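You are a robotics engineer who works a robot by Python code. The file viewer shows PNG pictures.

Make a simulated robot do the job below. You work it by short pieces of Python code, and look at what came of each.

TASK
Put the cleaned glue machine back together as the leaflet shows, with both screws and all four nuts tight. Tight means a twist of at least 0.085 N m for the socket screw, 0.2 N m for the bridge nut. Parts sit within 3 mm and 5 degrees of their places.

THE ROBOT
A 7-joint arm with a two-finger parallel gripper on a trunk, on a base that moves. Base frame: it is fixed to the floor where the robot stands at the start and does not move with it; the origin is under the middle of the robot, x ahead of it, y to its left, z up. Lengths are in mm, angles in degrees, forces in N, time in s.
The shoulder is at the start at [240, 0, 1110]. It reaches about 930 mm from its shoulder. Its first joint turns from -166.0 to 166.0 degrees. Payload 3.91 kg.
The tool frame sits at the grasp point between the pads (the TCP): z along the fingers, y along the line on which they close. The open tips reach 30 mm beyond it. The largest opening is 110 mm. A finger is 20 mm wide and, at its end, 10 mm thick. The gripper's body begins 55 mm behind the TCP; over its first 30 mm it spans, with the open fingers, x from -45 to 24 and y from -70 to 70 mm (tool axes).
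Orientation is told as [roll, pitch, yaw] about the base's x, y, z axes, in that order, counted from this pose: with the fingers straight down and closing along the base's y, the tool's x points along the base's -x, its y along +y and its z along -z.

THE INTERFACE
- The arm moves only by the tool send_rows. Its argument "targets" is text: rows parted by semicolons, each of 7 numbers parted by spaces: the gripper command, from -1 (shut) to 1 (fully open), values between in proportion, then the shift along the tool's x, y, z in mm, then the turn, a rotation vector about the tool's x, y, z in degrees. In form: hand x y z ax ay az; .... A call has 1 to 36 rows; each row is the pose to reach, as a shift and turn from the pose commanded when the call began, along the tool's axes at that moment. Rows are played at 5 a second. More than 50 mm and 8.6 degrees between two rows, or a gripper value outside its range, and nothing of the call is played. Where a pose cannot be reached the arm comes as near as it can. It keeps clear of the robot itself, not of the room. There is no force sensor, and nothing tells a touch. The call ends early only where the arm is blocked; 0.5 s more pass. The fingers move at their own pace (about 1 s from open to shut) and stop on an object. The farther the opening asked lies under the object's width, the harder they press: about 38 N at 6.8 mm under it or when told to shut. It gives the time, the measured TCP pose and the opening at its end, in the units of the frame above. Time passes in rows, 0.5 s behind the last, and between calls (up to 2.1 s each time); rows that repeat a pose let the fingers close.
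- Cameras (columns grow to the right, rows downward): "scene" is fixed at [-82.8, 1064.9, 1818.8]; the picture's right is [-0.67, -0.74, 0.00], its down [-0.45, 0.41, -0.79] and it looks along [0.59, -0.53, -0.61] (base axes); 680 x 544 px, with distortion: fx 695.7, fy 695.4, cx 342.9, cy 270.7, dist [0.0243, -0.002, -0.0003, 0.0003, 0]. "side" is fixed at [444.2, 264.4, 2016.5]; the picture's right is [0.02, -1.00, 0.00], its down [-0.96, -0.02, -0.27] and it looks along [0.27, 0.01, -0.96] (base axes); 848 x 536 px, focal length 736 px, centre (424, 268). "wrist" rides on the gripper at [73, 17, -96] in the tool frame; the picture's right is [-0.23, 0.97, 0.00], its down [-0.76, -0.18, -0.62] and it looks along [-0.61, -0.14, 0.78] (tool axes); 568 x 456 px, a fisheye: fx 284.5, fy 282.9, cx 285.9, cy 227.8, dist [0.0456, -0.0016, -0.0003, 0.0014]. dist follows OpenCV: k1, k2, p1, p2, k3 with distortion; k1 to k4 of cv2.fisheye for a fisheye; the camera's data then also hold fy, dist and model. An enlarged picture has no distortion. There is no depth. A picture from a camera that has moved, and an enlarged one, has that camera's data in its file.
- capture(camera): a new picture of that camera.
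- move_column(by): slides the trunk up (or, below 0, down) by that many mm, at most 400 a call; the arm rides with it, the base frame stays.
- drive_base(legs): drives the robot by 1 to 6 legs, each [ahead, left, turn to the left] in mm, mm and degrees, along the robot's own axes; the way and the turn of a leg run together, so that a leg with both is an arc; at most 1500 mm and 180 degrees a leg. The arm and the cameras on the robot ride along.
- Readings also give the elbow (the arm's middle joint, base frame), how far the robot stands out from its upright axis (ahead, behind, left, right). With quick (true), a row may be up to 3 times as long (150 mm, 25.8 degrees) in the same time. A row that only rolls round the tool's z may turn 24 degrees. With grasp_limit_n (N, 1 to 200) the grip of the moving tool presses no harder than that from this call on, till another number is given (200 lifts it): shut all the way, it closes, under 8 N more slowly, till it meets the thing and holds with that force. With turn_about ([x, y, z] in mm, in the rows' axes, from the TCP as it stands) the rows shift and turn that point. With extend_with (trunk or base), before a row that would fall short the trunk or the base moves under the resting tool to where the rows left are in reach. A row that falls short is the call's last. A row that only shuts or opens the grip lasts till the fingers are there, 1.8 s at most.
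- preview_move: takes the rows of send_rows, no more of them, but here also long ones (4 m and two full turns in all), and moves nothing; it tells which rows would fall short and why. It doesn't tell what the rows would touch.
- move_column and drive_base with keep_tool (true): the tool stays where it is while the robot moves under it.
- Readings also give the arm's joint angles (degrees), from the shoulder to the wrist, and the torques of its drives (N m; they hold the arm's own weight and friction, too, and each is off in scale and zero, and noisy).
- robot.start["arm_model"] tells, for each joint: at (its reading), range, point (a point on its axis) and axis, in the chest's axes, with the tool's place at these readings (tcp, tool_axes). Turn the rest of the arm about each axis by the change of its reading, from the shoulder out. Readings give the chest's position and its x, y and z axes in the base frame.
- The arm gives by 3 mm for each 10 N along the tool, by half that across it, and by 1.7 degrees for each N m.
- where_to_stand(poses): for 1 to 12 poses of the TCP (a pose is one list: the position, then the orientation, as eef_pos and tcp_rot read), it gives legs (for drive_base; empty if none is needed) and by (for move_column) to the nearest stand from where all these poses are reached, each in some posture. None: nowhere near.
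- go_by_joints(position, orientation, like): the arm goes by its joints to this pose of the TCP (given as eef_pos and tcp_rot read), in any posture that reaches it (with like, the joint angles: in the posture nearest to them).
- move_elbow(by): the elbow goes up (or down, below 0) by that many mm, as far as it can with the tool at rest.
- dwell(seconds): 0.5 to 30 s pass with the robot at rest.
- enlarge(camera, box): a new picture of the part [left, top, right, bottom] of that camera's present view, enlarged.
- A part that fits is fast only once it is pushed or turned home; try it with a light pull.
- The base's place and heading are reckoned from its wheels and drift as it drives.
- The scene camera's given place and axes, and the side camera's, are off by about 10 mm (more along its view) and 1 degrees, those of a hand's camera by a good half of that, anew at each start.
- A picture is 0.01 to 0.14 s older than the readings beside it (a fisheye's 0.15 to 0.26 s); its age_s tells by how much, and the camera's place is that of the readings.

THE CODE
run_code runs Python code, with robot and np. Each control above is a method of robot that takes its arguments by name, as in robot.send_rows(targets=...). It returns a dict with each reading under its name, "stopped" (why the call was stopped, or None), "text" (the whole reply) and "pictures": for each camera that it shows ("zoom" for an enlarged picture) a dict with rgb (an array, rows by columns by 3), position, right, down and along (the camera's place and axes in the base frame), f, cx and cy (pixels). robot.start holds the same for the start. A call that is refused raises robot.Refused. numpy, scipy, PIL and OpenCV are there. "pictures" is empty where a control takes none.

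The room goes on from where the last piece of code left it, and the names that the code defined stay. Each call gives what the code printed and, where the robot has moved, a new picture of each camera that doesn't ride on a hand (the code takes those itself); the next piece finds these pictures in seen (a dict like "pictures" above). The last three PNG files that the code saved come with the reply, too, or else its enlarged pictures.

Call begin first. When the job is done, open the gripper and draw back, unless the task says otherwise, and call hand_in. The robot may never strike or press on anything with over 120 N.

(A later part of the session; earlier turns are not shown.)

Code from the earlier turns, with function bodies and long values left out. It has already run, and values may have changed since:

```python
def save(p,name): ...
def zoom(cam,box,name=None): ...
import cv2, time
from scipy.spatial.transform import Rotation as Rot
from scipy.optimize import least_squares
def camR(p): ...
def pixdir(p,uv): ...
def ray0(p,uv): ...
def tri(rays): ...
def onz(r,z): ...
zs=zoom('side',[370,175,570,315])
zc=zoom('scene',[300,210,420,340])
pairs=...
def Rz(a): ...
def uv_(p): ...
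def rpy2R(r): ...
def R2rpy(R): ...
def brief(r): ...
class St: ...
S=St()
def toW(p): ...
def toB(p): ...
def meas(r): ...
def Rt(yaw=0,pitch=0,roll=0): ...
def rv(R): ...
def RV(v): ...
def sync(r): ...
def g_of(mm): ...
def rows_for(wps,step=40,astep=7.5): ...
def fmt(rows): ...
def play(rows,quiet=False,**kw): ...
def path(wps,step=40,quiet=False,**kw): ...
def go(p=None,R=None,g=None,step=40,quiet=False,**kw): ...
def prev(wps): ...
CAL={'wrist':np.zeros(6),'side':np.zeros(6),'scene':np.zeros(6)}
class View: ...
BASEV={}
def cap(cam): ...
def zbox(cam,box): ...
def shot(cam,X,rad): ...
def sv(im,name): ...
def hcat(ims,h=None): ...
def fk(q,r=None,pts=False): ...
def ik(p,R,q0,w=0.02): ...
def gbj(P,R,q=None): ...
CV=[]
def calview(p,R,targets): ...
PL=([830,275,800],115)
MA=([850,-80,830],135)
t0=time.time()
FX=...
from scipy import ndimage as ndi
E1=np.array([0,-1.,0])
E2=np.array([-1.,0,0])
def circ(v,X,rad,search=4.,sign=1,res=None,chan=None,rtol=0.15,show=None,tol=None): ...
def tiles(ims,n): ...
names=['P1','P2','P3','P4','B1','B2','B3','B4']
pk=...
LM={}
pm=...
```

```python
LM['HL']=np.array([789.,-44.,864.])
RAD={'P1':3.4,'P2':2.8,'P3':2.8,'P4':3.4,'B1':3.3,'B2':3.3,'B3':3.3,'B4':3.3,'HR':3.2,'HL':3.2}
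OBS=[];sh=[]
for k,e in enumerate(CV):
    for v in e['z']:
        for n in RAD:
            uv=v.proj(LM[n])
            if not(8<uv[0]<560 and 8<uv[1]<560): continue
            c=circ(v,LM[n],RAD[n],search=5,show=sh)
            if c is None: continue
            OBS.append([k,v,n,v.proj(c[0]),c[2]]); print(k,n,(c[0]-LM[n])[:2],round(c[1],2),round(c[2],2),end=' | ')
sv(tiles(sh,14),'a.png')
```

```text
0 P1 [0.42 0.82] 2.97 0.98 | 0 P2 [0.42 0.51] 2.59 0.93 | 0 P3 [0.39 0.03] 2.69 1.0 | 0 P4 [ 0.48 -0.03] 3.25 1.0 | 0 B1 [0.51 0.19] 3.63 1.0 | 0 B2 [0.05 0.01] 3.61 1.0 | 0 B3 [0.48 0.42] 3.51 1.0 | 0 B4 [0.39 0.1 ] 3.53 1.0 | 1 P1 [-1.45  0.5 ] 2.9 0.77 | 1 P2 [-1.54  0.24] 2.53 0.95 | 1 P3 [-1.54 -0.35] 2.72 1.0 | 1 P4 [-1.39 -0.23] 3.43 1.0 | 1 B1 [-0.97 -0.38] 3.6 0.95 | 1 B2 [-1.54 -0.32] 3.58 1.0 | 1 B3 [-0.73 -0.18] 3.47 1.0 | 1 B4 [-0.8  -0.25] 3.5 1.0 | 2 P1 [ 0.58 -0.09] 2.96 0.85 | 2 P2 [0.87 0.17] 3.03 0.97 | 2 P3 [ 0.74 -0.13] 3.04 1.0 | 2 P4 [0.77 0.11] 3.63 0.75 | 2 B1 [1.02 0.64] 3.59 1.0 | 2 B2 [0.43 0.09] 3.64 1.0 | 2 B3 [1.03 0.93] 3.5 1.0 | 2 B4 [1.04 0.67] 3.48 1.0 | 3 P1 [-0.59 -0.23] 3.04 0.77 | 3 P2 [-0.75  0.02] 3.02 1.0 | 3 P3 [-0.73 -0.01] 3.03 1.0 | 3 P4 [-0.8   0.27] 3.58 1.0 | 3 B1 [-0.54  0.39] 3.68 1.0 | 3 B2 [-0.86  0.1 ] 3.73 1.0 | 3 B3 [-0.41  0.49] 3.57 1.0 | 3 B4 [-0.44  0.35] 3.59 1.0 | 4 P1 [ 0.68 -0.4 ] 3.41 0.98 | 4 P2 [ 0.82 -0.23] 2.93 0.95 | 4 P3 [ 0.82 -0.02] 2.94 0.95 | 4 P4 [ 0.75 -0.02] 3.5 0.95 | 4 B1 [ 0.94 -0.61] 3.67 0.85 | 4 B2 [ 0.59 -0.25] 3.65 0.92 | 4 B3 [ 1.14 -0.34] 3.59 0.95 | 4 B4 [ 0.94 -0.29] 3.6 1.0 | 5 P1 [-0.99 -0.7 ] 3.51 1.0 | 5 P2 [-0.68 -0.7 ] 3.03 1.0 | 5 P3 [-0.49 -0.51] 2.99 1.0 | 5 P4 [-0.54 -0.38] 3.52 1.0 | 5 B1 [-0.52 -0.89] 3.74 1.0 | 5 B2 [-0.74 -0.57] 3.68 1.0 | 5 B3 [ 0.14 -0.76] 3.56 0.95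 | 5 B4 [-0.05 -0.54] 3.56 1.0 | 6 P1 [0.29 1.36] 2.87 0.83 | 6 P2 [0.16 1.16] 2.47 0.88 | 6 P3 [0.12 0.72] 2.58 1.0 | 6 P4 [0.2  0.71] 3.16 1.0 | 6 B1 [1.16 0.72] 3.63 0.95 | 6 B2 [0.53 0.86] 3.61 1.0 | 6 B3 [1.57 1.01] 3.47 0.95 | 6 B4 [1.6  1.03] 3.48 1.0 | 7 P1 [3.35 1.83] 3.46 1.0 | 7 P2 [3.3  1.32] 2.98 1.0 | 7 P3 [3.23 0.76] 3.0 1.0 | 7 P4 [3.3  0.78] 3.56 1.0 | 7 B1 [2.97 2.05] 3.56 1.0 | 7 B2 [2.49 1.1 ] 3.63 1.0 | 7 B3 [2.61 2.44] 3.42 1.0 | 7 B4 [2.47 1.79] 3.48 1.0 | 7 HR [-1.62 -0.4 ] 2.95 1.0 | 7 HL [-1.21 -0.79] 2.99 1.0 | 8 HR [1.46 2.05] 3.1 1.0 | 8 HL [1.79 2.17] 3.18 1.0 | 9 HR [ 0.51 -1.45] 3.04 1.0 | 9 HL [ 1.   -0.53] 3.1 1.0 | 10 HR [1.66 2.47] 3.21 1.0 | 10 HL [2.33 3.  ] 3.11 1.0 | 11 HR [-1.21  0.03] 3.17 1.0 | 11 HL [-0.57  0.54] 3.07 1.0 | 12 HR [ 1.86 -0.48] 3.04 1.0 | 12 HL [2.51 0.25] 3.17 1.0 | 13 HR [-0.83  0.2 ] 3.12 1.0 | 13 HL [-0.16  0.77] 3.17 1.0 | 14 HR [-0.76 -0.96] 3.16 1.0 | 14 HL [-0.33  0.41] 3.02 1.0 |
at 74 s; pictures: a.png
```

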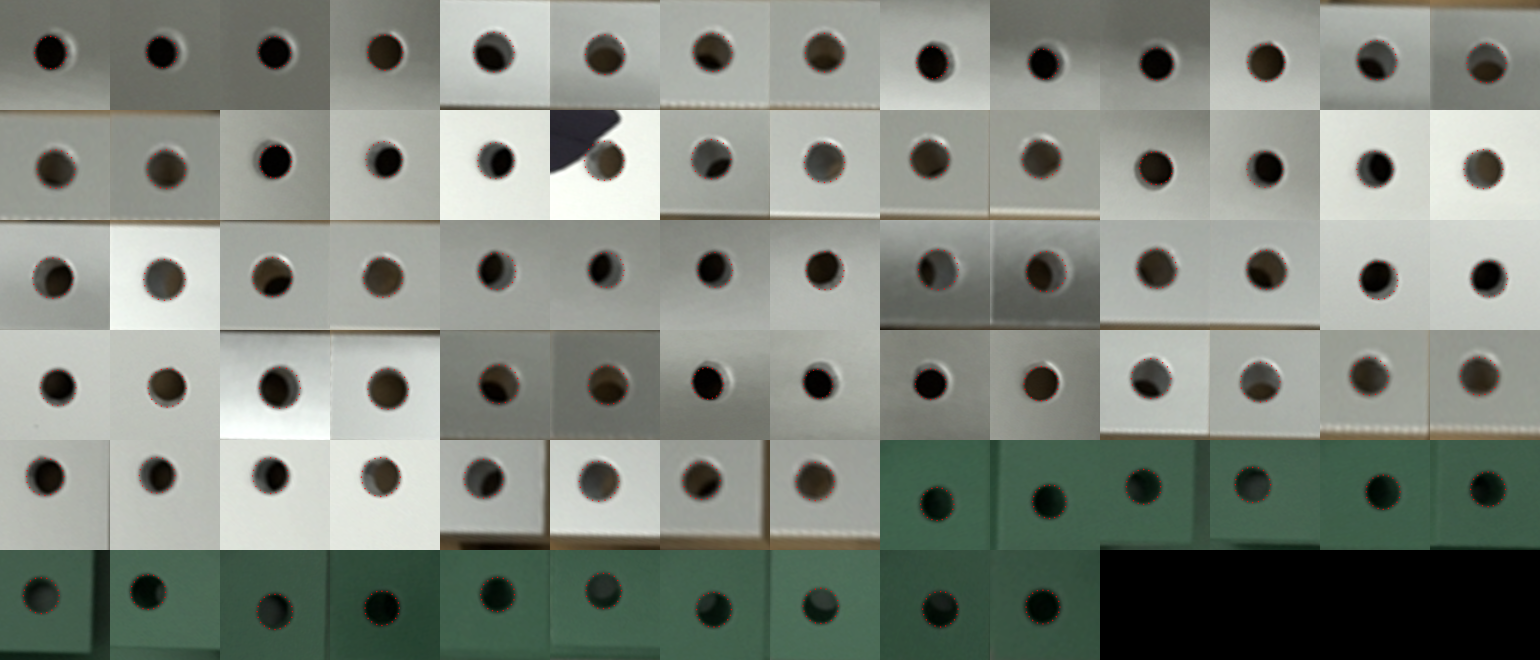

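```python
Rs=[e['full'].meas[1].T@e['full'].Rn for e in CV]; RM=Rot.from_matrix(Rs).mean().as_matrix(); print(RM)
print(np.array([rv(RM.T@R) for R in Rs]).std(0))
ts=np.array([e['full'].meas[1].T@(e['full'].Pn-e['full'].meas[0]) for e in CV]); print(ts.mean(0),ts.std(0))
TM=np.array([73,17,-96.])
for e in CV:
    v=e['full']; p,R=v.cmd; Rr=v.Rn@RM.T; pf,Rf=fk(v.q,e['r'])
    print(v.meas[0]-p, v.Pn-Rr@TM-p, rv(v.meas[1]@R.T), rv(Rr@R.T),'fk',pf-p,rv(Rf@R.T), e['r']['chest position'],e['r']['trunk travel left (down, up)'])
RT={'P1':3.5,'P2':3.0,'P3':3.0,'P4':3.5,'B1':3.6,'B2':3.6,'B3':3.55,'B4':3.55,'HR':3.1,'HL':3.1}
OBS=[]
for k,e in enumerate(CV):
    for v in e['z']:
        for n in RAD:
            uv=v.proj(LM[n])
            if not(8<uv[0]<560 and 8<uv[1]<560): continue
            c=circ(v,LM[n],RAD[n],search=5)
            if c is not None and abs(c[1]-RT[n])<0.2 and c[2]>0.8: OBS.append([k,v,n,v.proj(c[0])])
LN=list(RAD); K=len(CV)
OD=[(k,LN.index(n),pixdir(v.d,uv)) for k,v,n,uv in OBS]
def ba(mode,sp,sr,verbose=True):
    def unpack(x): return x[:6],x[6:6+3*len(LN)].reshape(-1,3),x[6+3*len(LN):].reshape(-1,6)
    base=[]
    for e in CV:
        v=e['full']; p,R=v.cmd
        if mode=='cmd': base.append((p,R))
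        elif mode=='mix': base.append((p,v.Rn@RM.T))
        elif mode=='read': base.append(((v.meas[0]+v.Pn-v.Rn@RM.T@TM)/2,v.Rn@RM.T))
    def f(x):
        c,L,d=unpack(x); cams=[]
        Rc=RM@RV(c[3:]); tc=TM+RM@c[:3]; dR=Rot.from_rotvec(d[:,3:],degrees=True).as_matrix()
        for k in range(K):
            R=dR[k]@base[k][1]; cams.append((base[k][0]+d[k,:3]+R@tc,R@Rc))
        res=[]
        for k,i,dd in OD:
            Y=cams[k][1].T@(L[i]-cams[k][0]); res.append((Y-dd*np.linalg.norm(Y))/0.08)
        return np.r_[np.ravel(res),d[:,:3].ravel()/sp,d[:,3:].ravel()/sr,c[:3]/6,c[3:]/0.7]
    s=least_squares(f,np.r_[np.zeros(6),np.ravel([LM[n] for n in LN]),np.zeros(6*K)],loss='soft_l1',f_scale=2)
    c,L,d=unpack(s.x); cov=np.linalg.inv(s.jac.T@s.jac)
    print(mode,'cost',round(s.cost,1),'cal',c,'sd',np.sqrt(np.diag(cov))[:6],'img rms',np.sqrt((s.fun[:3*len(OD)]**2).mean()*1.5)*0.08,'d rms',d.std(0))
    if verbose: print(L); print(d)
    return c,L,d
for m in ('cmd','mix','read'): ba(m,0.5,0.15,False)
c,L,d=ba('cmd',0.5,0.15)
```

```text
[[-0.23 -0.76 -0.61]
 [ 0.97 -0.18 -0.14]
 [ 0.   -0.62  0.78]]
[0.08 0.09 0.06]
[ 72.92  17.18 -96.17] [0.96 0.82 0.87]
[-0.19 -0.44 -1.2 ] [-0.51 -0.23 -0.92] [-0.2 -0.1  0.3] [-0.24 -0.09  0.32] fk [ 0.82  0.17 -2.2 ] [-0.28 -0.05  0.29] [328.6, 113.3, 1108.5] [-624.0, 58.0]
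[ 0.23 -1.97  1.  ] [-1.42 -2.02  1.44] [-0.2 -0.1  0.3] [-0.19 -0.07  0.34] fk [ 1.01 -1.47  0.51] [-0.27 -0.06  0.24] [328.6, 113.3, 1108.4] [-624.0, 58.0]
[ 1.71 -1.63  1.3 ] [ 0.59 -1.02  1.38] [ 0.01  0.14 -0.1 ] [-0.    0.1  -0.01] fk [ 0.91 -0.56  1.31] [-0.04  0.09  0.01] [328.1, 113.2, 1111.6] [-624.0, 58.0]
[-0.46 -2.7   2.5 ] [-0.94 -0.62  2.75] [-0.01 -0.1  -0.3 ] [ 0.05  0.03 -0.17] fk [-1.29 -1.25  2.34] [ 0.09  0.03 -0.24] [327.3, 112.5, 1107.9] [-624.0, 58.0]
[-1.45 -0.24  3.2 ] [-0.27 -0.42  2.67] [-0.21  0.09  0.3 ] [-0.26  0.05  0.26] fk [-0.64 -0.75  3.29] [-0.3  -0.01  0.18] [327.2, 112.4, 1110.4] [-624.0, 58.0]
[ 0.38 -1.56  3.  ] [-0.27 -2.29  3.  ] [0.09 0.   0.17] [0.06 0.01 0.07] fk [-0.25 -1.    2.62] [0.08 0.06 0.14] [327.9, 113.1, 1106.7] [-624.0, 58.0]
[-0.38 -1.1   0.9 ] [-0.36 -0.2   2.67] [ 0.1  -0.    0.03] [ 0.07 -0.08  0.11] fk [-0.35 -1.21  1.52] [-0.   -0.05  0.  ] [328.0, 112.2, 1111.4] [-624.0, 58.0]
[ 0.73 -0.17  2.5 ] [ 0.51 -1.18  1.27] [ 0.1 -0.2  0.3] [ 0.11 -0.08  0.27] fk [ 0.6  -1.23  3.03] [-0.04 -0.1   0.19] [327.9, 112.3, 1108.2] [-624.0, 58.0]
[-1.46 -2.01  0.4 ] [-0.99 -0.84  0.47] [ 0.1 -0.2  0.3] [ 0.06 -0.14  0.29] fk [-1.22 -2.39  1.33] [-0.05 -0.11  0.22] [328.2, 111.8, 1110.6] [-624.0, 58.0]
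[ 1.33 -1.75  1.4 ] [ 2.29 -1.72  3.11] [ 0.1 -0.2  0.3] [ 0.07 -0.1   0.2 ] fk [ 0.6  -1.36  2.26] [-0.03 -0.11  0.18] [327.2, 112.2, 1108.2] [-624.0, 58.0]
[ 1.03 -2.01  2.1 ] [ 1.14 -0.73  1.58] [ 0.1 -0.2  0.3] [ 0.01 -0.07  0.14] fk [ 0.29 -0.65  1.73] [ 0.03 -0.02  0.16] [327.2, 112.2, 1108.6] [-624.0, 58.0]
[-1.74 -1.13  1.  ] [-0.7  -1.28  0.92] [-0.06 -0.31 -0.  ] [-0.02 -0.15  0.04] fk [-0.01 -1.56  1.23] [-0.01 -0.16 -0.07] [328.3, 112.2, 1112.8] [-624.0, 58.0]
[-0.06  0.    2.2 ] [ 0.02 -1.14  1.7 ] [-0.12 -0.19  0.  ] [-0.28 -0.12  0.05] fk [1.21 0.16 3.3 ] [-0.22 -0.21  0.12] [328.6, 113.0, 1110.2] [-624.0, 58.0]
[ 0.41 -0.62  1.9 ] [-1.27 -1.08  1.9 ] [-0.19  0.1  -0.03] [-0.14 -0.05 -0.03] fk [ 0.43 -0.8   3.6 ] [-0.15 -0.1  -0.12] [328.6, 113.0, 1110.0] [-624.0, 58.0]
[-0.39 -0.96  2.8 ] [-0.48 -1.33  4.51] [-0.01  0.22  0.1 ] [0.01 0.27 0.07] fk [-0.62 -0.41  2.28] [-0.04  0.15 -0.07] [327.9, 113.3, 1110.8] [-624.0, 58.0]
cmd cost 34.4 cal [-2.09  0.92  2.1   0.11  0.61 -0.79] sd [0.5  0.81 0.96 0.11 0.1  0.09] img rms 0.02603324516110138 d rms [0.48 0.32 0.66 0.07 0.1  0.11]
mix cost 31.3 cal [-1.68  1.29  2.03  0.24  0.45 -0.75] sd [0.5  0.8  0.95 0.11 0.1  0.08] img rms 0.024120576482017785 d rms [0.51 0.34 0.67 0.06 0.09 0.05]
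read cost 14.3 cal [-1.72  1.64  2.32  0.31  0.45 -0.78] sd [0.47 0.77 0.92 0.11 0.1  0.08] img rms 0.018722203347133953 d rms [0.24 0.15 0.42 0.05 0.05 0.05]
cmd cost 34.4 cal [-2.09  0.92  2.1   0.11  0.61 -0.79] sd [0.5  0.81 0.96 0.11 0.1  0.09] img rms 0.02603324516110138 d rms [0.48 0.32 0.66 0.07 0.1  0.11]
[[ 768.52  220.56  814.12]
 [ 779.62  238.44  814.28]
 [ 779.86  288.37  814.44]
 [ 768.97  306.4   814.42]
 [ 842.54  240.11  818.51]
 [ 842.85  294.06  818.57]
 [ 910.86  235.58  818.58]
 [ 911.18  289.53  818.7 ]
 [ 789.86 -130.26  864.28]
 [ 790.31  -43.83  864.97]]
[[-0.04  0.15 -2.08  0.01  0.13  0.17]
 [ 0.23 -0.51 -0.22 -0.14 -0.06  0.18]
 [ 0.74  0.02 -0.12 -0.02  0.   -0.17]
 [-0.39 -0.11  0.14  0.05 -0.09 -0.26]
 [-0.48  0.38  0.45 -0.07  0.01  0.02]
 [ 0.29 -0.56  0.47  0.02  0.04  0.01]
 [-0.19  0.73 -0.05  0.15 -0.   -0.07]
 [ 0.24  0.15  0.53  0.06 -0.04  0.06]
 [-0.92 -0.27 -0.59 -0.06  0.19  0.03]
 [ 0.88  0.11  0.04  0.01 -0.15  0.04]
 [ 0.66 -0.11  0.3   0.02 -0.1   0.07]
 [-0.02 -0.12 -0.45 -0.03 -0.03  0.01]
 [-0.12  0.25 -0.4   0.09 -0.01 -0.02]
 [-0.33  0.03  0.2  -0.    0.11 -0.02]
 [-0.43 -0.11  0.79  0.01  0.15 -0.02]]
at 74 s; pictures: none, as the robot has not moved
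```

```python
c,L,d=ba('read',0.45,0.07,False); CAL['wrist']=c.copy()
for n,x in zip(LN,L): LM[n]=x.copy(); print(n,x)
def tool_est(v,wc=0.3):
    Rr=v.Rn@RM.T; Rr=RV(0.3*rv(v.meas[1]@Rr.T))@Rr
    return (1-wc)*(v.meas[0]+v.Pn-Rr@TM)/2+wc*v.cmd[0],Rr
def cam_from_tool(p,R):
    c=CAL['wrist']; return p+R@(TM+RM@c[:3]),R@RM@RV(c[3:])
def tool_from_cam(P,Rc):
    c=CAL['wrist']; R=Rc@(RM@RV(c[3:])).T; return P-R@(TM+RM@c[:3]),R
def _pose(s):
    if s.fix is not None: return s.fix
    c=CAL[s.cam]
    if s.cam=='wrist':
        if getattr(s,'tool',None) is None: s.tool=tool_est(s)
        return cam_from_tool(*s.tool)
    return s.Pn+s.Rn@c[:3], s.Rn@RV(c[3:])
View.pose=_pose
for k,e in enumerate(CV):
    v=e['full']; Rr=v.Rn@RM.T; p=(v.meas[0]+v.Pn-Rr@TM)/2
    e['tool']=(p+d[k,:3],RV(d[k,3:])@Rr)
    for w in [v]+e['z']: w.tool=e['tool']
dev=np.array([np.r_[e['tool'][0]-e['full'].cmd[0],rv(e['tool'][1]@e['full'].cmd[1].T)] for e in CV]); print(dev.mean(0),dev.std(0))
S.p=S.p+dev.mean(0)[:3]; S.R=RV(dev.mean(0)[3:])@S.R
sv(hcat([FX['side'][0],FX['side'][1]]),'a.png'); sv(hcat([FX['scene'][0],FX['scene'][1]]),'b.png')
for cam in FX:
    for v in FX[cam]: print(cam,v.rgb.shape,{n:v.proj(LM[n]).round() for n in ('P1','P4','B3','B4','HR','HL')})
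```

```text
read cost 20.3 cal [-1.61  1.54  2.36  0.3   0.43 -0.8 ] sd [0.38 0.66 0.76 0.09 0.07 0.06] img rms 0.023533253944332224 d rms [0.3  0.19 0.43 0.02 0.02 0.04]
P1 [768.23 218.87 816.6 ]
P2 [779.29 236.77 816.71]
P3 [779.49 286.65 816.72]
P4 [768.58 304.65 816.69]
B1 [842.19 238.53 820.63]
B2 [842.43 292.42 820.56]
B3 [910.51 234.07 820.41]
B4 [910.76 287.98 820.39]
HR [ 790.05 -131.51  867.2 ]
HL [790.49 -45.38 867.4 ]
[-0.09 -1.15  1.79 -0.05 -0.03  0.13] [0.72 0.5  0.94 0.13 0.11 0.13]
side (536, 848, 3) {'P1': array([584., 353.]), 'P4': array([393., 414.]), 'B3': array([464.,  63.]), 'B4': array([347.,  99.]), 'HR': array([1335.,   34.]), 'HL': array([1146.,   93.])}
side (536, 848, 3) {'P1': array([-102.,  612.]), 'P4': array([-273.,  666.]), 'B3': array([-209.,  353.]), 'B4': array([-314.,  385.]), 'HR': array([568., 327.]), 'HL': array([399., 380.])}
scene (545, 680, 3) {'P1': array([524., 210.]), 'P4': array([423., 339.]), 'B3': array([240., 118.]), 'B4': array([172., 192.]), 'HR': array([ 822., -305.]), 'HL': array([ 747., -215.])}
scene (545, 680, 3) {'P1': array([181., 772.]), 'P4': array([ 75., 908.]), 'B3': array([-118.,  674.]), 'B4': array([-190.,  753.]), 'HR': array([496., 227.]), 'HL': array([417., 322.])}
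at 74 s; pictures: a.png, b.png
```

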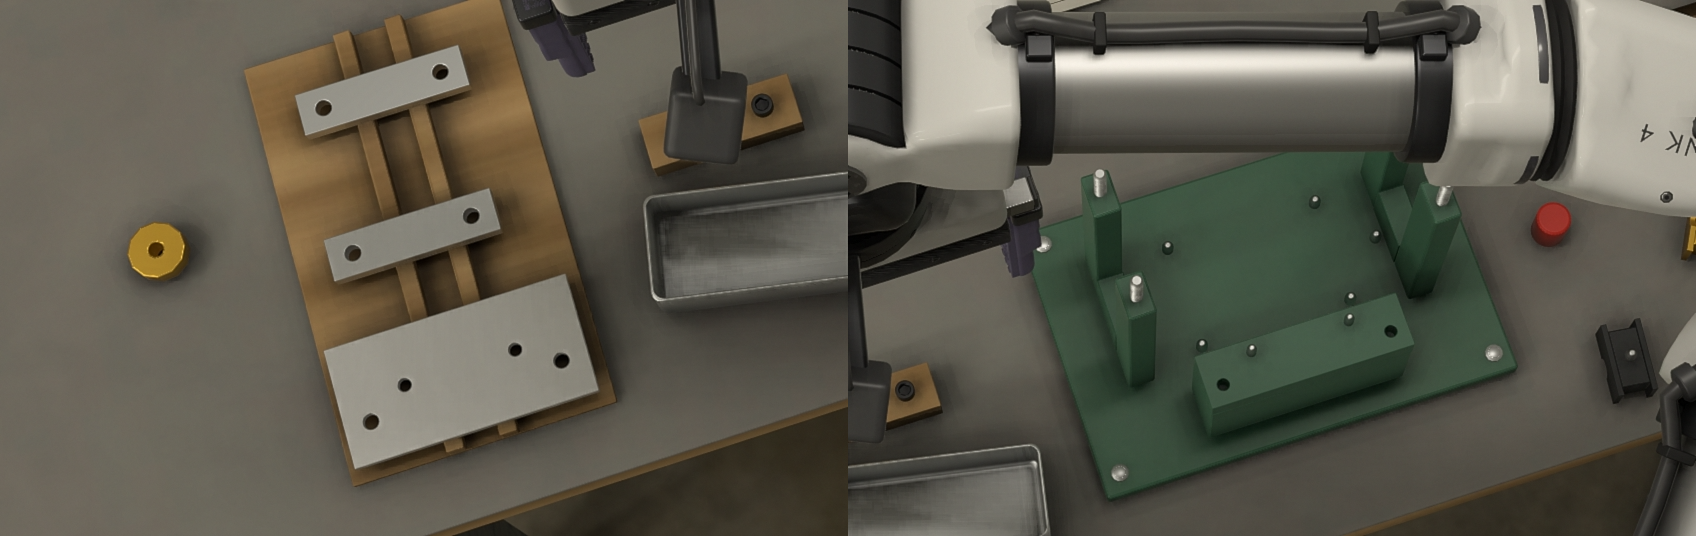

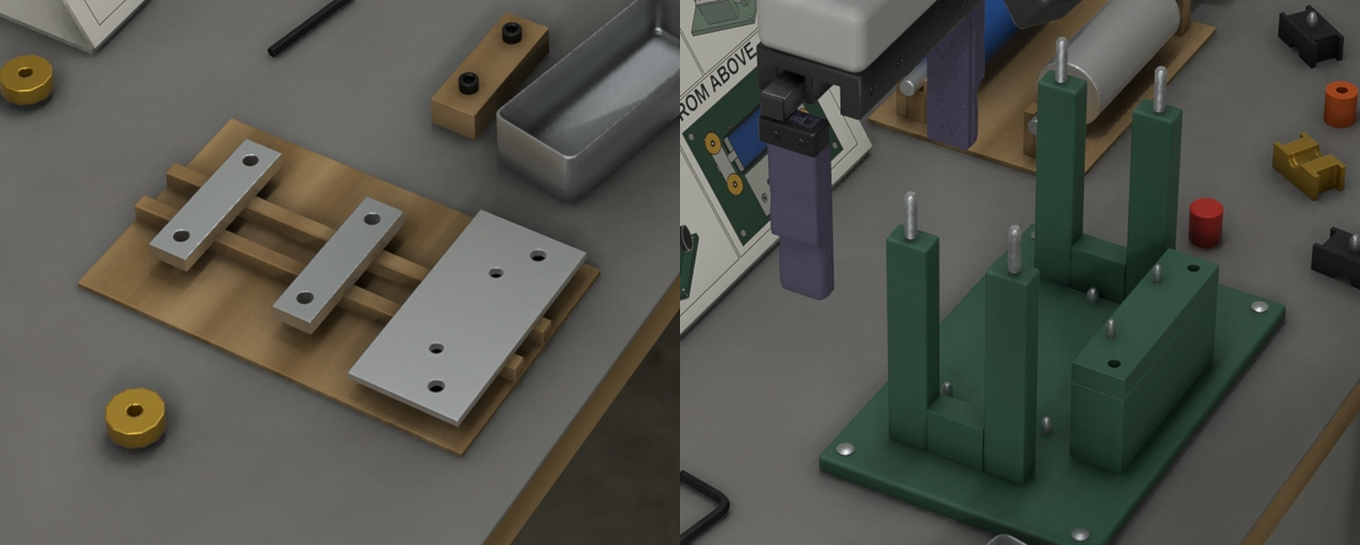

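```python
picks={'side':[(0,'P1',(561,360)),(0,'P4',(370,421)),(0,'B3',(440,72)),(0,'B4',(323,107)),(1,'HR',(542,331)),(1,'HL',(375,384))],
'scene':[(0,'P1',(538,256)),(0,'P4',(436,386)),(0,'B3',(250,160)),(0,'B4',(181,235)),(1,'HR',(513,268)),(1,'HL',(434,363))]}
def calfix(cam,obs):
    def f(c):
        CAL[cam]=c; res=[]
        for v,X,uv in obs:
            o,dd=v.ray(uv); res+=list(np.cross(X-o,dd)/0.2)
        return np.r_[res,c[:3]/15,c[3:]/1.0]
    s=least_squares(f,CAL[cam].copy(),loss='soft_l1'); CAL[cam]=s.x; print(cam,s.x,np.linalg.norm(s.fun[:-6].reshape(-1,3),axis=1)*0.2)
FOBS={}
for cam in picks:
    calfix(cam,[(FX[cam][i],LM[n],uv) for i,n,uv in picks[cam]])
    obs=[]
    for n in LN:
        v=FX[cam][1 if n[0]=='H' else 0]; cc=circ(v,LM[n],RT[n],search=1.5)
        if cc: obs.append((v,LM[n],v.proj(cc[0])))
    calfix(cam,obs); FOBS[cam]=obs
ZS=View('side',zs); ZC=View('scene',zc)
for k,(a,b) in pairs.items(): print(k,*tri([ZS.ray(a),ZC.ray(b)]))
pp=dict(pinL=((374,343),(402,296)),pinR=((485,309),(444,248)),tpBL=((279,228),(253,353)),tpFL=((318,337),(343,384)),tpR=((516,214),(385,268)),
 baseFL=((211,513),(384,512)),baseBL=((111,217),(137,421)),baseFR=((674,366),(560,281)),blkFL=((326,424),(416,349)),blkBL=((306,356),(366,335)),blkFR=((558,341),(500,244)),blkBR=((538,283),(455,230)),
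 postFL_FL=((238,313),(325,261)),postBL_FL=((196,197),(234,230)),postBL_BL=((181,153),(197,220)),barL_B=((201,268),(235,384)),tbl=((211,519),(384,521)))
for k,(a,b) in pp.items(): print(k,*tri([ZS.ray(a),ZC.ray(b)]))
```

```text
side [ 0.37  5.02 -8.12  0.35  0.53  0.28] [0.22 0.2  0.11 0.44 0.15 0.06]
side [ 4.59 -2.25 -6.49  0.    0.34  0.31] [0.08 0.08 0.02 0.11 0.04 0.04 0.1  0.1  0.1  0.01]
scene [-14.67  -1.06  17.85   0.68   0.28  -0.3 ] [0.28 0.09 0.14 0.19 0.14 0.31]
scene [-9.94  0.58 17.17  0.74  0.11 -0.17] [0.05 0.07 0.02 0.05 0.08 0.06 0.05 0.09 0.08 0.12]
studBL [882.13 -14.34 952.28] [0.05 0.05]
studFL [827.86 -13.69 953.2 ] [0.23 0.23]
studBR [ 881.73 -164.43  951.31] [0.07 0.07]
studFR [ 827.41 -163.97  952.01] [0.12 0.12]
rivBL [904.5   10.87 810.64] [0.24 0.24]
rivFL [777.64  12.21 810.8 ] [0.02 0.02]
rivFR [ 776.82 -188.88  809.64] [0.25 0.25]
holeL [790.69 -45.37 867.26] [0.18 0.18]
holeR [ 790.18 -131.6   866.93] [0.02 0.02]
pinL [801.72 -63.88 875.53] [0.52 0.52]
pinR [ 801.47 -113.91  873.95] [0.41 0.41]
tpBL [881.93 -49.3  816.29] [0.19 0.19]
tpFL [827.59 -49.42 816.28] [0.52 0.52]
tpR [ 854.65 -153.36  814.65] [0.3 0.3]
baseFL [768.18  20.36 805.94] [1.07 1.07]
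baseBL [913.91  20.31 806.93] [0.36 0.36]
baseFR [ 766.41 -197.1   808.71] [0.34 0.34]
blkFL [776.98 -33.26 870.86] [0.72 0.72]
blkBL [807.92 -35.64 866.84] [0.33 0.33]
blkFR [ 780.06 -139.81  867.29] [0.21 0.21]
blkBR [ 807.4  -140.89  866.2 ] [0.24 0.24]
postFL_FL [817.94  -8.08 929.27] [0.14 0.14]
postBL_FL [869.84  -7.47 930.45] [0.14 0.14]
postBL_BL [890.97  -7.65 928.9 ] [0.32 0.32]
barL_B [871.04  -9.03 828.26] [0.61 0.61]
tbl [767.22  20.99 800.5 ] [0.62 0.62]
at 74 s; pictures: none, as the robot has not moved
```

```python
I3=np.eye(3)
def box(c,h,R=I3,edges=None): return dict(t='b',c=np.array(c,float),h=np.array(h,float),R=R,e=edges)
def boxr(u0,u1,v0,v1,z0,z1,edges=None): return box([(u0+u1)/2,(v0+v1)/2,(z0+z1)/2],[abs(u1-u0)/2,abs(v1-v0)/2,abs(z1-z0)/2],edges=edges)
def cyl(c,r,hl,R=I3,edges='tbs'): return dict(t='c',c=np.array(c,float),h=np.array([r,r,hl],float),R=R,e=edges)
def ring(c,r,R=I3): return dict(t='r',c=np.array(c,float),h=np.array([r,r,0.]),R=R,e='t')
def xf(prims,p,R): return [dict(q,c=R@q['c']+p,R=R@q['R']) for q in prims]
BE=[(a,s1,s2) for a in range(3) for s1 in (-1,1) for s2 in (-1,1)]
def ecount(prims,ds): return [np.maximum(2,np.round(np.r_[2*q['h'],2*np.pi*q['h'][0]]/ds)).astype(int) for q in prims]
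def epoints(prims,P,cnt):
    Xs=[];Ts=[]
    for q,n in zip(prims,cnt):
        h=q['h'];L=[];T=[]
        if q['e']=='': continue
        if q['t']=='b':
            for a,s1,s2 in BE:
                if q['e']=='top' and not(a<2 and ((a==0 and s2==1) or (a==1 and s1==1))): continue
                if q['e']=='nobot' and ((a==0 and s2==-1) or (a==1 and s1==-1)): continue
                if q['e']=='vert' and a<2: continue
                x=np.zeros((n[a],3)); x[:,a]=((np.arange(n[a])+.5)/n[a]*2-1)*max(h[a]-0.8,h[a]*.5); x[:,(a+1)%3]=s1*h[(a+1)%3]; x[:,(a+2)%3]=s2*h[(a+2)%3]
                L.append(x); T.append(np.tile(I3[a],(n[a],1)))
        else:
            m=max(16,n[3]); t=np.arange(m)*2*np.pi/m
            for ch,s in (('t',1),('b',-1)):
                if ch in q['e']: L.append(np.c_[h[0]*np.cos(t),h[0]*np.sin(t),np.full(m,s*h[2])]); T.append(np.c_[-np.sin(t),np.cos(t),0*t])
            if 's' in q['e']:
                Pl=q['R'].T@(P-q['c']); a0=np.arctan2(Pl[1],Pl[0]); da=np.arccos(min(1,h[0]/max(1e-6,np.hypot(Pl[0],Pl[1]))))
                for a in (a0+da,a0-da):
                    k=max(4,n[2]); L.append(np.c_[np.full(k,h[0]*np.cos(a)),np.full(k,h[0]*np.sin(a)),((np.arange(k)+.5)/k*2-1)*h[2]*.92]); T.append(np.tile(I3[2],(k,1)))
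        Xs.append(np.vstack(L)@q['R'].T+q['c']); Ts.append(np.vstack(T)@q['R'].T)
    return np.vstack(Xs),np.vstack(Ts)
def visible(X,P,prims,eps=0.12):
    ok=np.ones(len(X),bool)
    for q in prims:
        if q['t']=='r': continue
        o=q['R'].T@(P-q['c']); D=(X-P)@q['R']; D[np.abs(D)<1e-9]=1e-9; h=np.maximum(q['h']-eps,0.01)
        t1=(-h-o)/D;t2=(h-o)/D; lo=np.minimum(t1,t2);hi=np.maximum(t1,t2)
        if q['t']=='b': a=lo.max(1);b=hi.min(1)
        else:
            A=(D[:,:2]**2).sum(1);B=D[:,:2]@o[:2];C=o[:2]@o[:2]-h[0]**2;ds=B*B-A*C; sq=np.sqrt(np.maximum(ds,0))
            a=np.maximum(lo[:,2],(-B-sq)/A);b=np.where(ds>0,np.minimum(hi[:,2],(-B+sq)/A),-1)
        ok&=~((a<b)&(a<1)&(b>0))
    return ok
def hand_prims(p,R,op):
    o=op/2
    return xf([boxr(-11,11,s*(o-.5),s*(o+11),-5,31,edges='') for s in (-1,1)]+[boxr(-11,11,s*(o-.5),s*(o+16),-58,-5,edges='') for s in (-1,1)]+[boxr(-46,25,-76,76,-130,-53,edges='')],p,R)
def gimg(v):
    if getattr(v,'_g',None) is None: v._g=cv2.GaussianBlur(np.sqrt(v.rgb.astype(np.float32)+4)*16,(0,0),0.9)
    return v._g
def occl(v):
    if not hasattr(v,'op'): return []
    t=v.tool if getattr(v,'tool',None) is not None else v.cmd
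    return hand_prims(t[0],t[1],v.op)+([] if v.cam=='wrist' else xf([boxr(55,120,-10,45,-135,-75,edges=''),boxr(-50,90,-50,50,-260,-120,edges='')],*t))
def ematch(v,X,T,rng,occ,thr=1.2):
    P,_=v.pose(); uv=v.proj(X); tt=v.proj(X+T*0.3)-uv; ln=np.linalg.norm(tt,axis=1); tt/=np.maximum(ln,1e-9)[:,None]; nn=np.c_[-tt[:,1],tt[:,0]]
    d=X-P; d/=np.linalg.norm(d,axis=1)[:,None]; N=np.cross(T,d); sn=np.linalg.norm(N,axis=1); N/=np.maximum(sn,1e-9)[:,None]
    sc=np.abs(((v.proj(X+N*0.3)-uv)*nn).sum(1))/0.3      # px per mm
    H,W_=v.rgb.shape[:2]; ok=(uv[:,0]>5)&(uv[:,0]<W_-6)&(uv[:,1]>5)&(uv[:,1]<H-6)&(sn>0.25)&(d@v.pose()[1][:,2]>0.1)&visible(X,P,occ)
    i=np.where(ok)[0]
    if len(i)==0: return i,np.zeros((0,2)),np.zeros((0,2)),np.zeros(0)
    rp=np.maximum(rng*sc[i],2.5); m=int(min(60,np.ceil(rp.max())))+1; s=np.arange(-m,m+.1,0.5)
    g=gimg(v); prof=0
    for a in (-2,0,2):
        c=(uv[i,None,:]+nn[i,None,:]*s[None,:,None]+tt[i,None,:]*a).astype(np.float32)
        prof=prof+cv2.remap(g,c[...,0],c[...,1],cv2.INTER_LINEAR,borderMode=cv2.BORDER_REPLICATE)/3
    G=np.linalg.norm(prof[:,2:]-prof[:,:-2],axis=2)/np.sqrt(3); s=s[1:-1]
    pk=np.zeros_like(G,bool); pk[:,1:-1]=(G[:,1:-1]>=G[:,:-2])&(G[:,1:-1]>G[:,2:]); w=np.sqrt(G)*pk*(G>thr)*np.exp(-0.5*(s[None,:]/(0.7*rp[:,None]))**2)*(np.abs(s)[None,:]<=rp[:,None])
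    j=w.argmax(1); k=np.arange(len(i)); good=w[k,j]>0; j=np.clip(j,1,G.shape[1]-2)
    a,b,c=G[k,j-1],G[k,j],G[k,j+1]; off=s[j]+0.5*np.clip(0.5*(a-c)/np.minimum(a-2*b+c,-1e-6),-1,1)
    wt=np.minimum(1,b/4)**.5
    i=i[good]; return i,uv[i]+nn[i]*off[good,None],nn[i],wt[good]/sc[i]
def efit(model,x0,views,rngs=(3,1.5,0.8,0.6),ds=2.5,prior=None,extra=(),setv=None,verbose=True,x00=None,thr=1.2):
    """model(x)->prims; setv(x) may set view poses"""
    x=np.array(x0,float); x00=x.copy() if x00 is None else np.array(x00,float); cnt=ecount(model(x),ds)
    for rng in rngs:
        if setv: setv(x)
        pr=model(x); M=[]
        for v in views:
            X,T=epoints(pr,v.pose()[0],cnt); M.append(ematch(v,X,T,rng,pr+list(extra)+occl(v),thr))
        def res(x):
            if setv: setv(x)
            pr=model(x); out=[]
            for v,(i,uv,nn,w) in zip(views,M):
                if len(i): out.append(((v.proj(epoints(pr,v.pose()[0],cnt)[0][i])-uv)*nn).sum(1)*w)
            return np.concatenate(out)
        for it in range(2):
            r0=res(x); J=np.array([(res(x+0.02*e)-r0)/0.02 for e in np.eye(len(x))]).T; dx=np.zeros(len(x))
            Pm=np.diag(1/np.broadcast_to(np.array(prior if prior is not None else 20.,float),x.shape)**2); sg=0.6
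            for k in range(8):
                r=r0+J@dx; w=1/(1+(r/max(0.15,rng*0.25))**2); H=J.T@(J*w[:,None])/sg**2+Pm
                dx=-np.linalg.solve(H,J.T@(w*r0)/sg**2+Pm@(x-x00))
            x=x+dx
            if np.abs(dx).max()<0.5: break
    r=res(x)
    if verbose: print('fit',x,'sd',np.sqrt(np.diag(np.linalg.inv(H))),'n',[len(m[0]) for m in M],'med',np.median(np.abs(r)).round(3))
    return x
def overlay(v,prims,extra=(),ds=1.5,col=(255,0,0),im=None,gain=1.35,allvis=False):
    im=np.clip(v.rgb*gain,0,255).astype(np.uint8) if im is None else im; P=v.pose()[0]
    X,T=epoints(prims,P,ecount(prims,ds)); ok=visible(X,P,list(prims)+list(extra)+occl(v))|allvis; ok&=(X-P)@v.pose()[1][:,2]>1
    for a in v.proj(X[ok]):
        if abs(a).max()<5000: cv2.circle(im,(int(round(a[0]*16)),int(round(a[1]*16))),10,col,-1,cv2.LINE_AA,4)
    return im
_oi=View.__init__
def _ni(s,cam,p): _oi(s,cam,p); s.op=S.last['opening']
View.__init__=_ni
for e in CV:
    for w in [e['full']]+e['z']: w.op=110
def frame_local(d):
    pu,pv,ptop,bar,bu0,bu1,bv,btop,b0,b1,bw,bz,tz,su,sv_,stop=d
    P=[boxr(b0,b1,-bw,bw,tz,bz),boxr(bu0,bu1,-bv,bv,bz,btop)]
    for s in (-1,1):
        P.append(boxr(-su+pu,su-pu,s*sv_-pv,s*sv_+pv,bz,bar,edges='top'))
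        for t in (-1,1):
            P+=[box([t*su,s*sv_,(bz+ptop)/2],[pu,pv,(ptop-bz)/2]),cyl([t*su,s*sv_,(ptop+stop)/2],3,(stop-ptop)/2,edges='s')]
        P.append(ring([-64.5,s*43,btop],3.1))
    return P
D0=[11,7.5,930,828,-76,-47,53,867.2,-89,59.5,110,807.5,799.5,27,75,951]
fm=lambda x:xf(frame_local(x[3:19]),np.array([x[0],x[1],0]),Rz(x[2]))
x=efit(fm,[854.8,-89.05,-0.2]+D0,[ZS,ZC],rngs=(2.5,1.5,1,0.7),ds=4)
sv(hcat([overlay(ZS,fm(x)),overlay(ZC,fm(x))]),'a.png'); sv(hcat([overlay(CV[k]['z'][-1],fm(x)) for k in (8,11,12)]),'b.png')
```

```text
fit [854.27 -88.84  -0.28  10.5    6.39 928.53 834.13 -73.63 -46.23  51.81 867.01 -87.87  59.71 109.44 808.35 797.1   26.12  74.94 951.  ] sd [ 0.05  0.05  0.03  0.04  0.04  0.18  0.22  0.09  0.12  0.1   0.16  0.09  0.11  0.09  0.15  0.24  0.04  0.05 20.  ] n [934, 888] med 0.148
at 74 s; pictures: a.png, b.png
```

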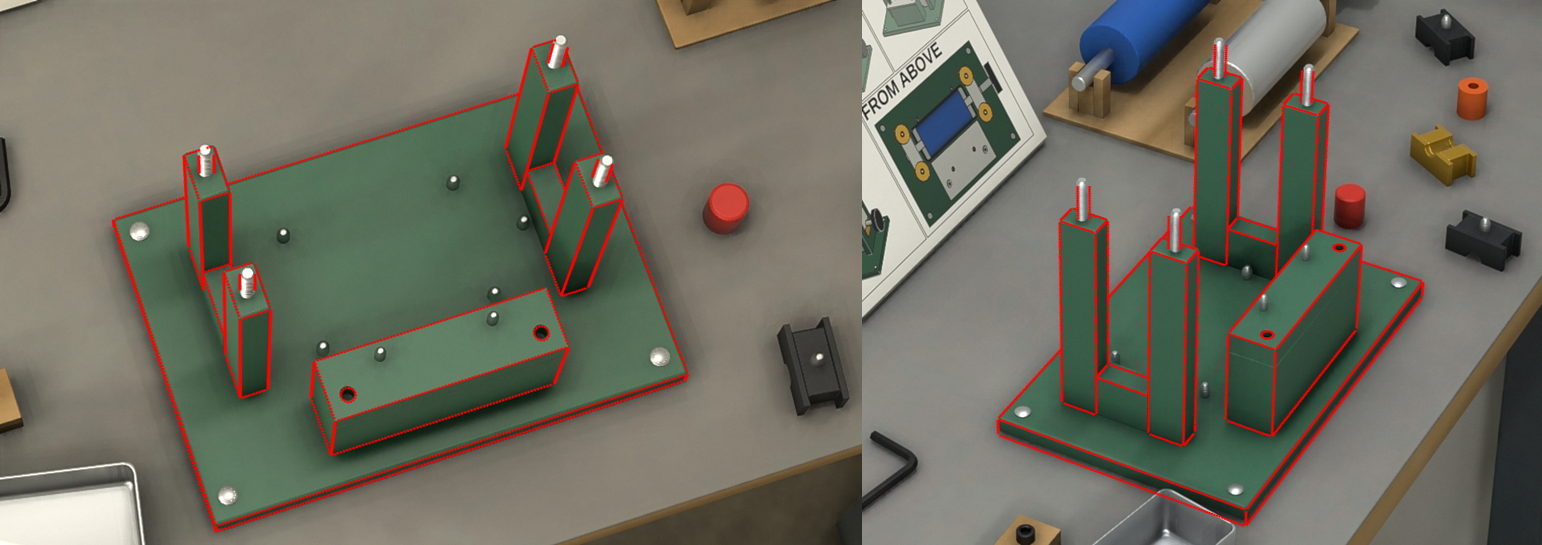

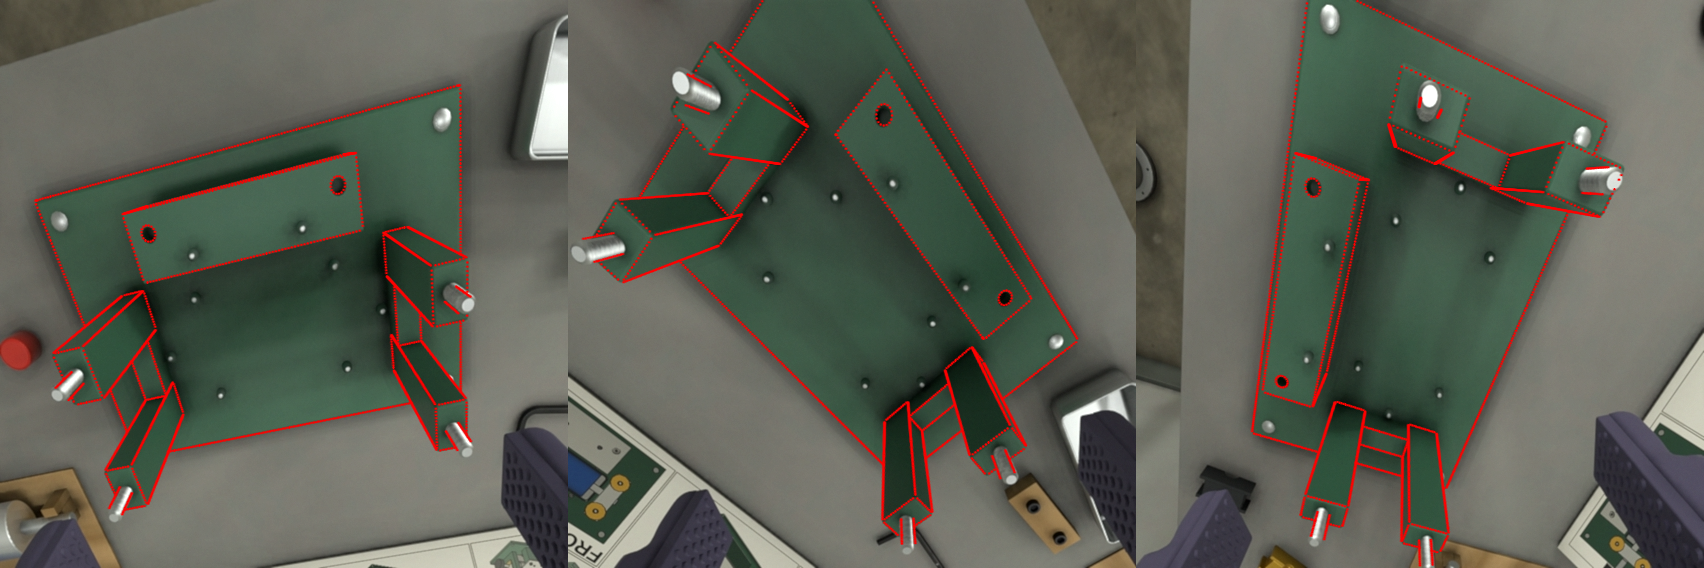

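```python
def frame_local(d):
    pu,pv,ptop,bar,bu0,bu1,bv,btop,b0,b1,bw,bz,tz,su,sv_,stop,ss,hu,sr=d
    P=[boxr(b0,b1,-bw,bw,tz,bz),boxr(bu0,bu1,-bv,bv,bz,btop)]
    for s in (-1,1):
        P.append(boxr(-su+pu,su-pu,s*sv_-pv,s*sv_+pv,bz,bar,edges='top'))
        for t in (-1,1):
            P+=[box([t*su,s*sv_,(bz+ptop)/2],[pu,pv,(ptop-bz)/2]),cyl([t*ss,s*sv_,(ptop+stop-2)/2],3,(stop-2-ptop)/2,edges='s'),ring([t*ss,s*sv_,stop],sr)]
        P.append(ring([hu,s*43,btop],3.1))
    return P
DN='pu pv ptop bar bu0 bu1 bv btop b0 b1 bw bz tz su sv stop ss hu sr'.split()
D0=[10.3,6.6,929.5,829,-73.6,-46.2,51.8,867.1,-87.9,59.7,109.5,808.3,799,27,75,952.3,27,-64.2,2.2]
fm=lambda x:xf(frame_local(x[3:22]),np.array([x[0],x[1],0]),Rz(x[2]))
MV=[CV[k]['z'][-1] for k in range(7,15)]; MT=[CV[k]['tool'] for k in range(7,15)]
def setv(x):
    for i,v in enumerate(MV):
        e=x[22+6*i:28+6*i]; v.tool=(MT[i][0]+e[:3],RV(e[3:])@MT[i][1])
t0=time.time()
x=efit(fm,[854.5,-88.9,-0.28]+D0+[0]*48,MV,rngs=(2,1.2,0.8,0.6),ds=4,setv=setv,prior=[20]*22+[.5,.5,.5,.07,.07,.07]*8,verbose=False)
print(time.time()-t0,x[:3],dict(zip(DN,x[3:22].round(2)))); print(x[22:].reshape(-1,6)); XM=x[:22].copy(); setv(x)
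sv(hcat([overlay(ZS,fm(x)),overlay(ZC,fm(x))]),'a.png'); sv(hcat([overlay(CV[k]['z'][-1],fm(x)) for k in (9,14,12)]),'b.png')
```

```text
9.148894548416138 [854.29 -88.89  -0.29] {'pu': np.float64(10.47), 'pv': np.float64(6.51), 'ptop': np.float64(929.14), 'bar': np.float64(834.62), 'bu0': np.float64(-73.89), 'bu1': np.float64(-46.21), 'bv': np.float64(51.85), 'btop': np.float64(867.45), 'b0': np.float64(-87.88), 'b1': np.float64(60.12), 'bw': np.float64(109.88), 'bz': np.float64(808.47), 'tz': np.float64(797.28), 'su': np.float64(26.16), 'sv': np.float64(75.07), 'stop': np.float64(953.84), 'ss': np.float64(26.99), 'hu': np.float64(-63.98), 'sr': np.float64(1.94)}
[[-0.05  0.25  0.45 -0.03  0.02  0.  ]
 [ 0.   -0.   -0.04 -0.01 -0.    0.01]
 [ 0.14 -0.05 -0.06 -0.05  0.01 -0.01]
 [ 0.05  0.05 -0.15 -0.01 -0.03  0.03]
 [ 0.   -0.   -0.09 -0.01 -0.   -0.03]
 [ 0.02 -0.17  0.17  0.02  0.01 -0.01]
 [ 0.05 -0.14  0.01  0.01 -0.01  0.  ]
 [-0.22  0.07 -0.28 -0.02 -0.04  0.  ]]
at 74 s; pictures: a.png, b.png
```

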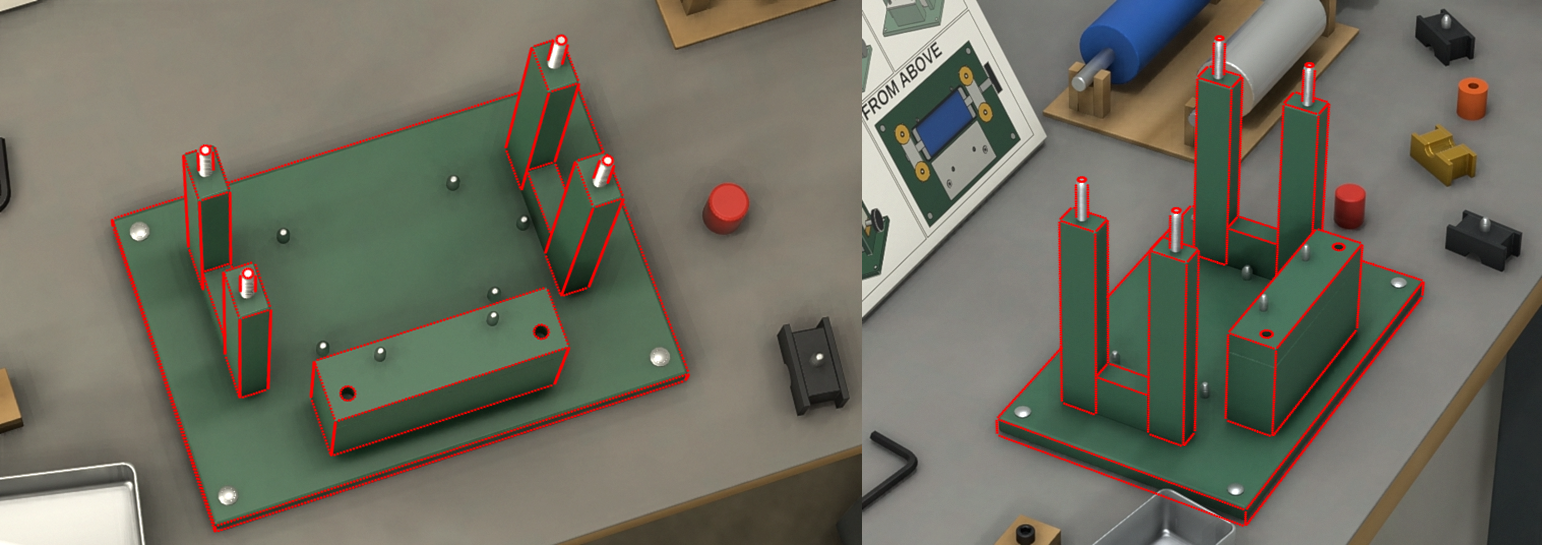

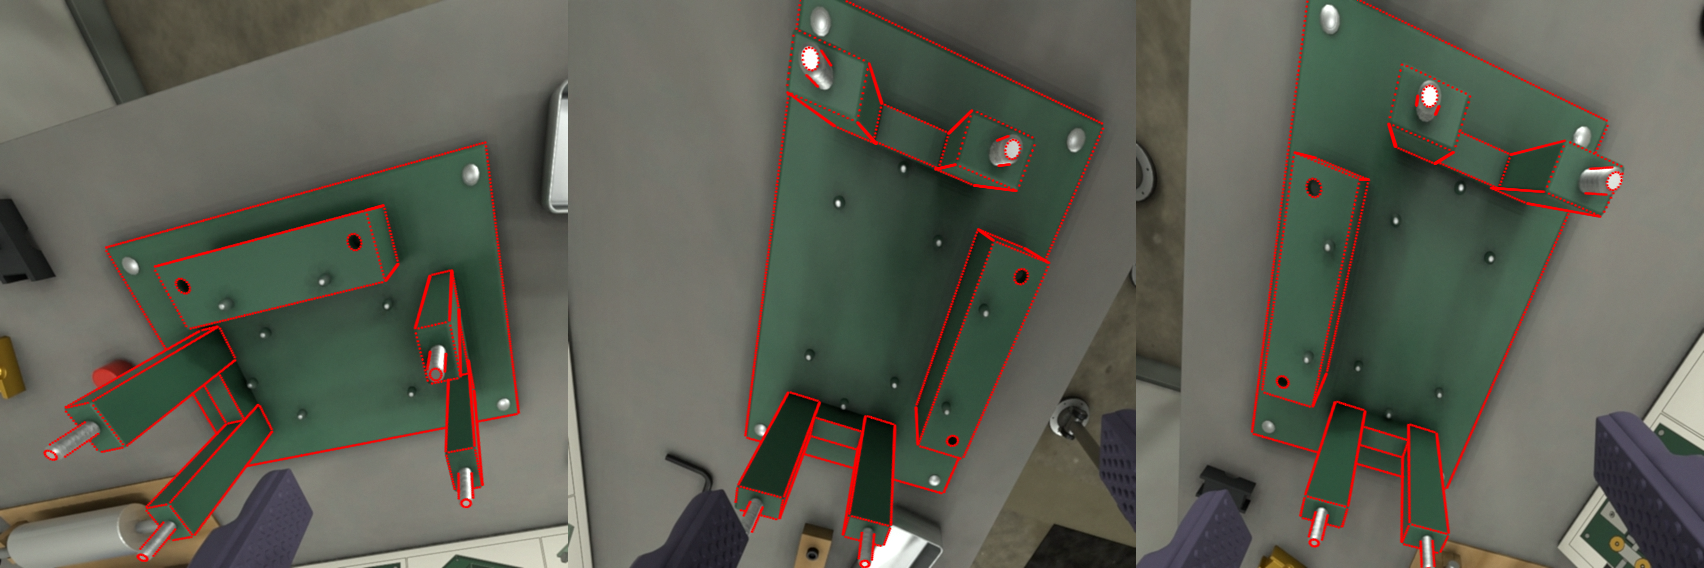

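```python
Rn_=Rz(-XM[2]); tn_=-Rn_@np.array([XM[0],XM[1],0])
def _T(p): return Rn_@p+tn_
S.Rw=Rn_@S.Rw; S.tw=_T(S.tw); S.p=_T(S.p); S.R=Rn_@S.R
FW=(Rn_@Rz(-19.4),tn_.copy())
for n in LM: LM[n]=_T(LM[n])
allv=[ZS,ZC]+FX['side']+FX['scene']+[w for e in CV for w in [e['full']]+e['z']]
for v in allv:
    v.Pn=_T(v.Pn); v.Rn=Rn_@v.Rn
    if getattr(v,'tool',None) is not None: v.tool=(_T(v.tool[0]),Rn_@v.tool[1])
    v.cmd=(_T(v.cmd[0]),Rn_@v.cmd[1]); v.meas=(_T(v.meas[0]),Rn_@v.meas[1])
def _ni(s,cam,p):
    _oi(s,cam,p); s.op=S.last['opening']
    if cam!='wrist': s.Pn=FW[0]@np.array(p['position'],float)+FW[1]; s.Rn=FW[0]@camR(p)
View.__init__=_ni
BASEV.clear()
FD=XM[3:].copy(); FD[DN.index('tz')]=798.3
FRAME=frame_local(FD)
HOLES=[ring(LM[n],RT[n]) for n in LN[:8]]
for cam,vs in (('side',[ZS,FX['side'][0]]),('scene',[ZC,FX['scene'][0]])):
    def setv(x): CAL[cam]=x.copy()
    CAL[cam]=efit(lambda x:FRAME+HOLES*8,CAL[cam],vs,rngs=(1,0.7,0.6),ds=4,setv=setv,prior=[10]*3+[.7]*3)
print(LM)
Pc=cap('scene').pose()[0]; p=np.array([-40,230,1060.]); d=p-Pc; d/=np.linalg.norm(d); print(Pc,cap('side').pose()[0],d)
z=np.array([0,0,-1.]); z-=d*(z@d); z/=np.linalg.norm(z); y=-d; Ra=np.c_[np.cross(y,z),y,z]; print(Ra)
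prev([(p,Ra)])
```

```text
fit [ 4.72 -0.04 -7.1   0.1   0.33  0.3 ] sd [0.71 1.06 0.22 0.05 0.03 0.01] n [975, 992] med 0.163
fit [-8.13  3.38 15.83  0.86  0.04 -0.11] sd [0.78 0.9  0.51 0.03 0.03 0.02] n [912, 1024] med 0.174
{'P1': array([-87.61, 307.32, 816.6 ]), 'P2': array([-76.64, 325.27, 816.71]), 'P3': array([-76.69, 375.16, 816.72]), 'P4': array([-87.69, 393.1 , 816.69]), 'B1': array([-13.75, 327.36, 820.63]), 'B2': array([-13.78, 381.24, 820.56]), 'B3': array([ 54.59, 323.24, 820.41]), 'B4': array([ 54.57, 377.15, 820.39]), 'HR': array([-64.03, -42.94, 867.2 ]), 'HL': array([-64.02,  43.19, 867.4 ]), 'rFR': array([-79.46, -99.8 , 807.74]), 'rFL': array([-76.63, 102.36, 810.59]), 'rBL': array([ 51.67, 100.45, 809.33]), 'sFR': array([-28.44, -77.  , 947.22]), 'sFL': array([-26.83,  77.61, 950.8 ]), 'sBR': array([ 29.92, -79.22, 939.  ]), 'sBL': array([ 29.98,  77.79, 946.72])}
[-572.15 1112.67 1806.43] [-351.71  185.07 2023.34] [ 0.42 -0.69 -0.59]
[[-0.86 -0.42 -0.3 ]
 [-0.52  0.69  0.5 ]
 [ 0.    0.59 -0.81]]
every row is in reach
at 74 s; pictures: scene, side
```

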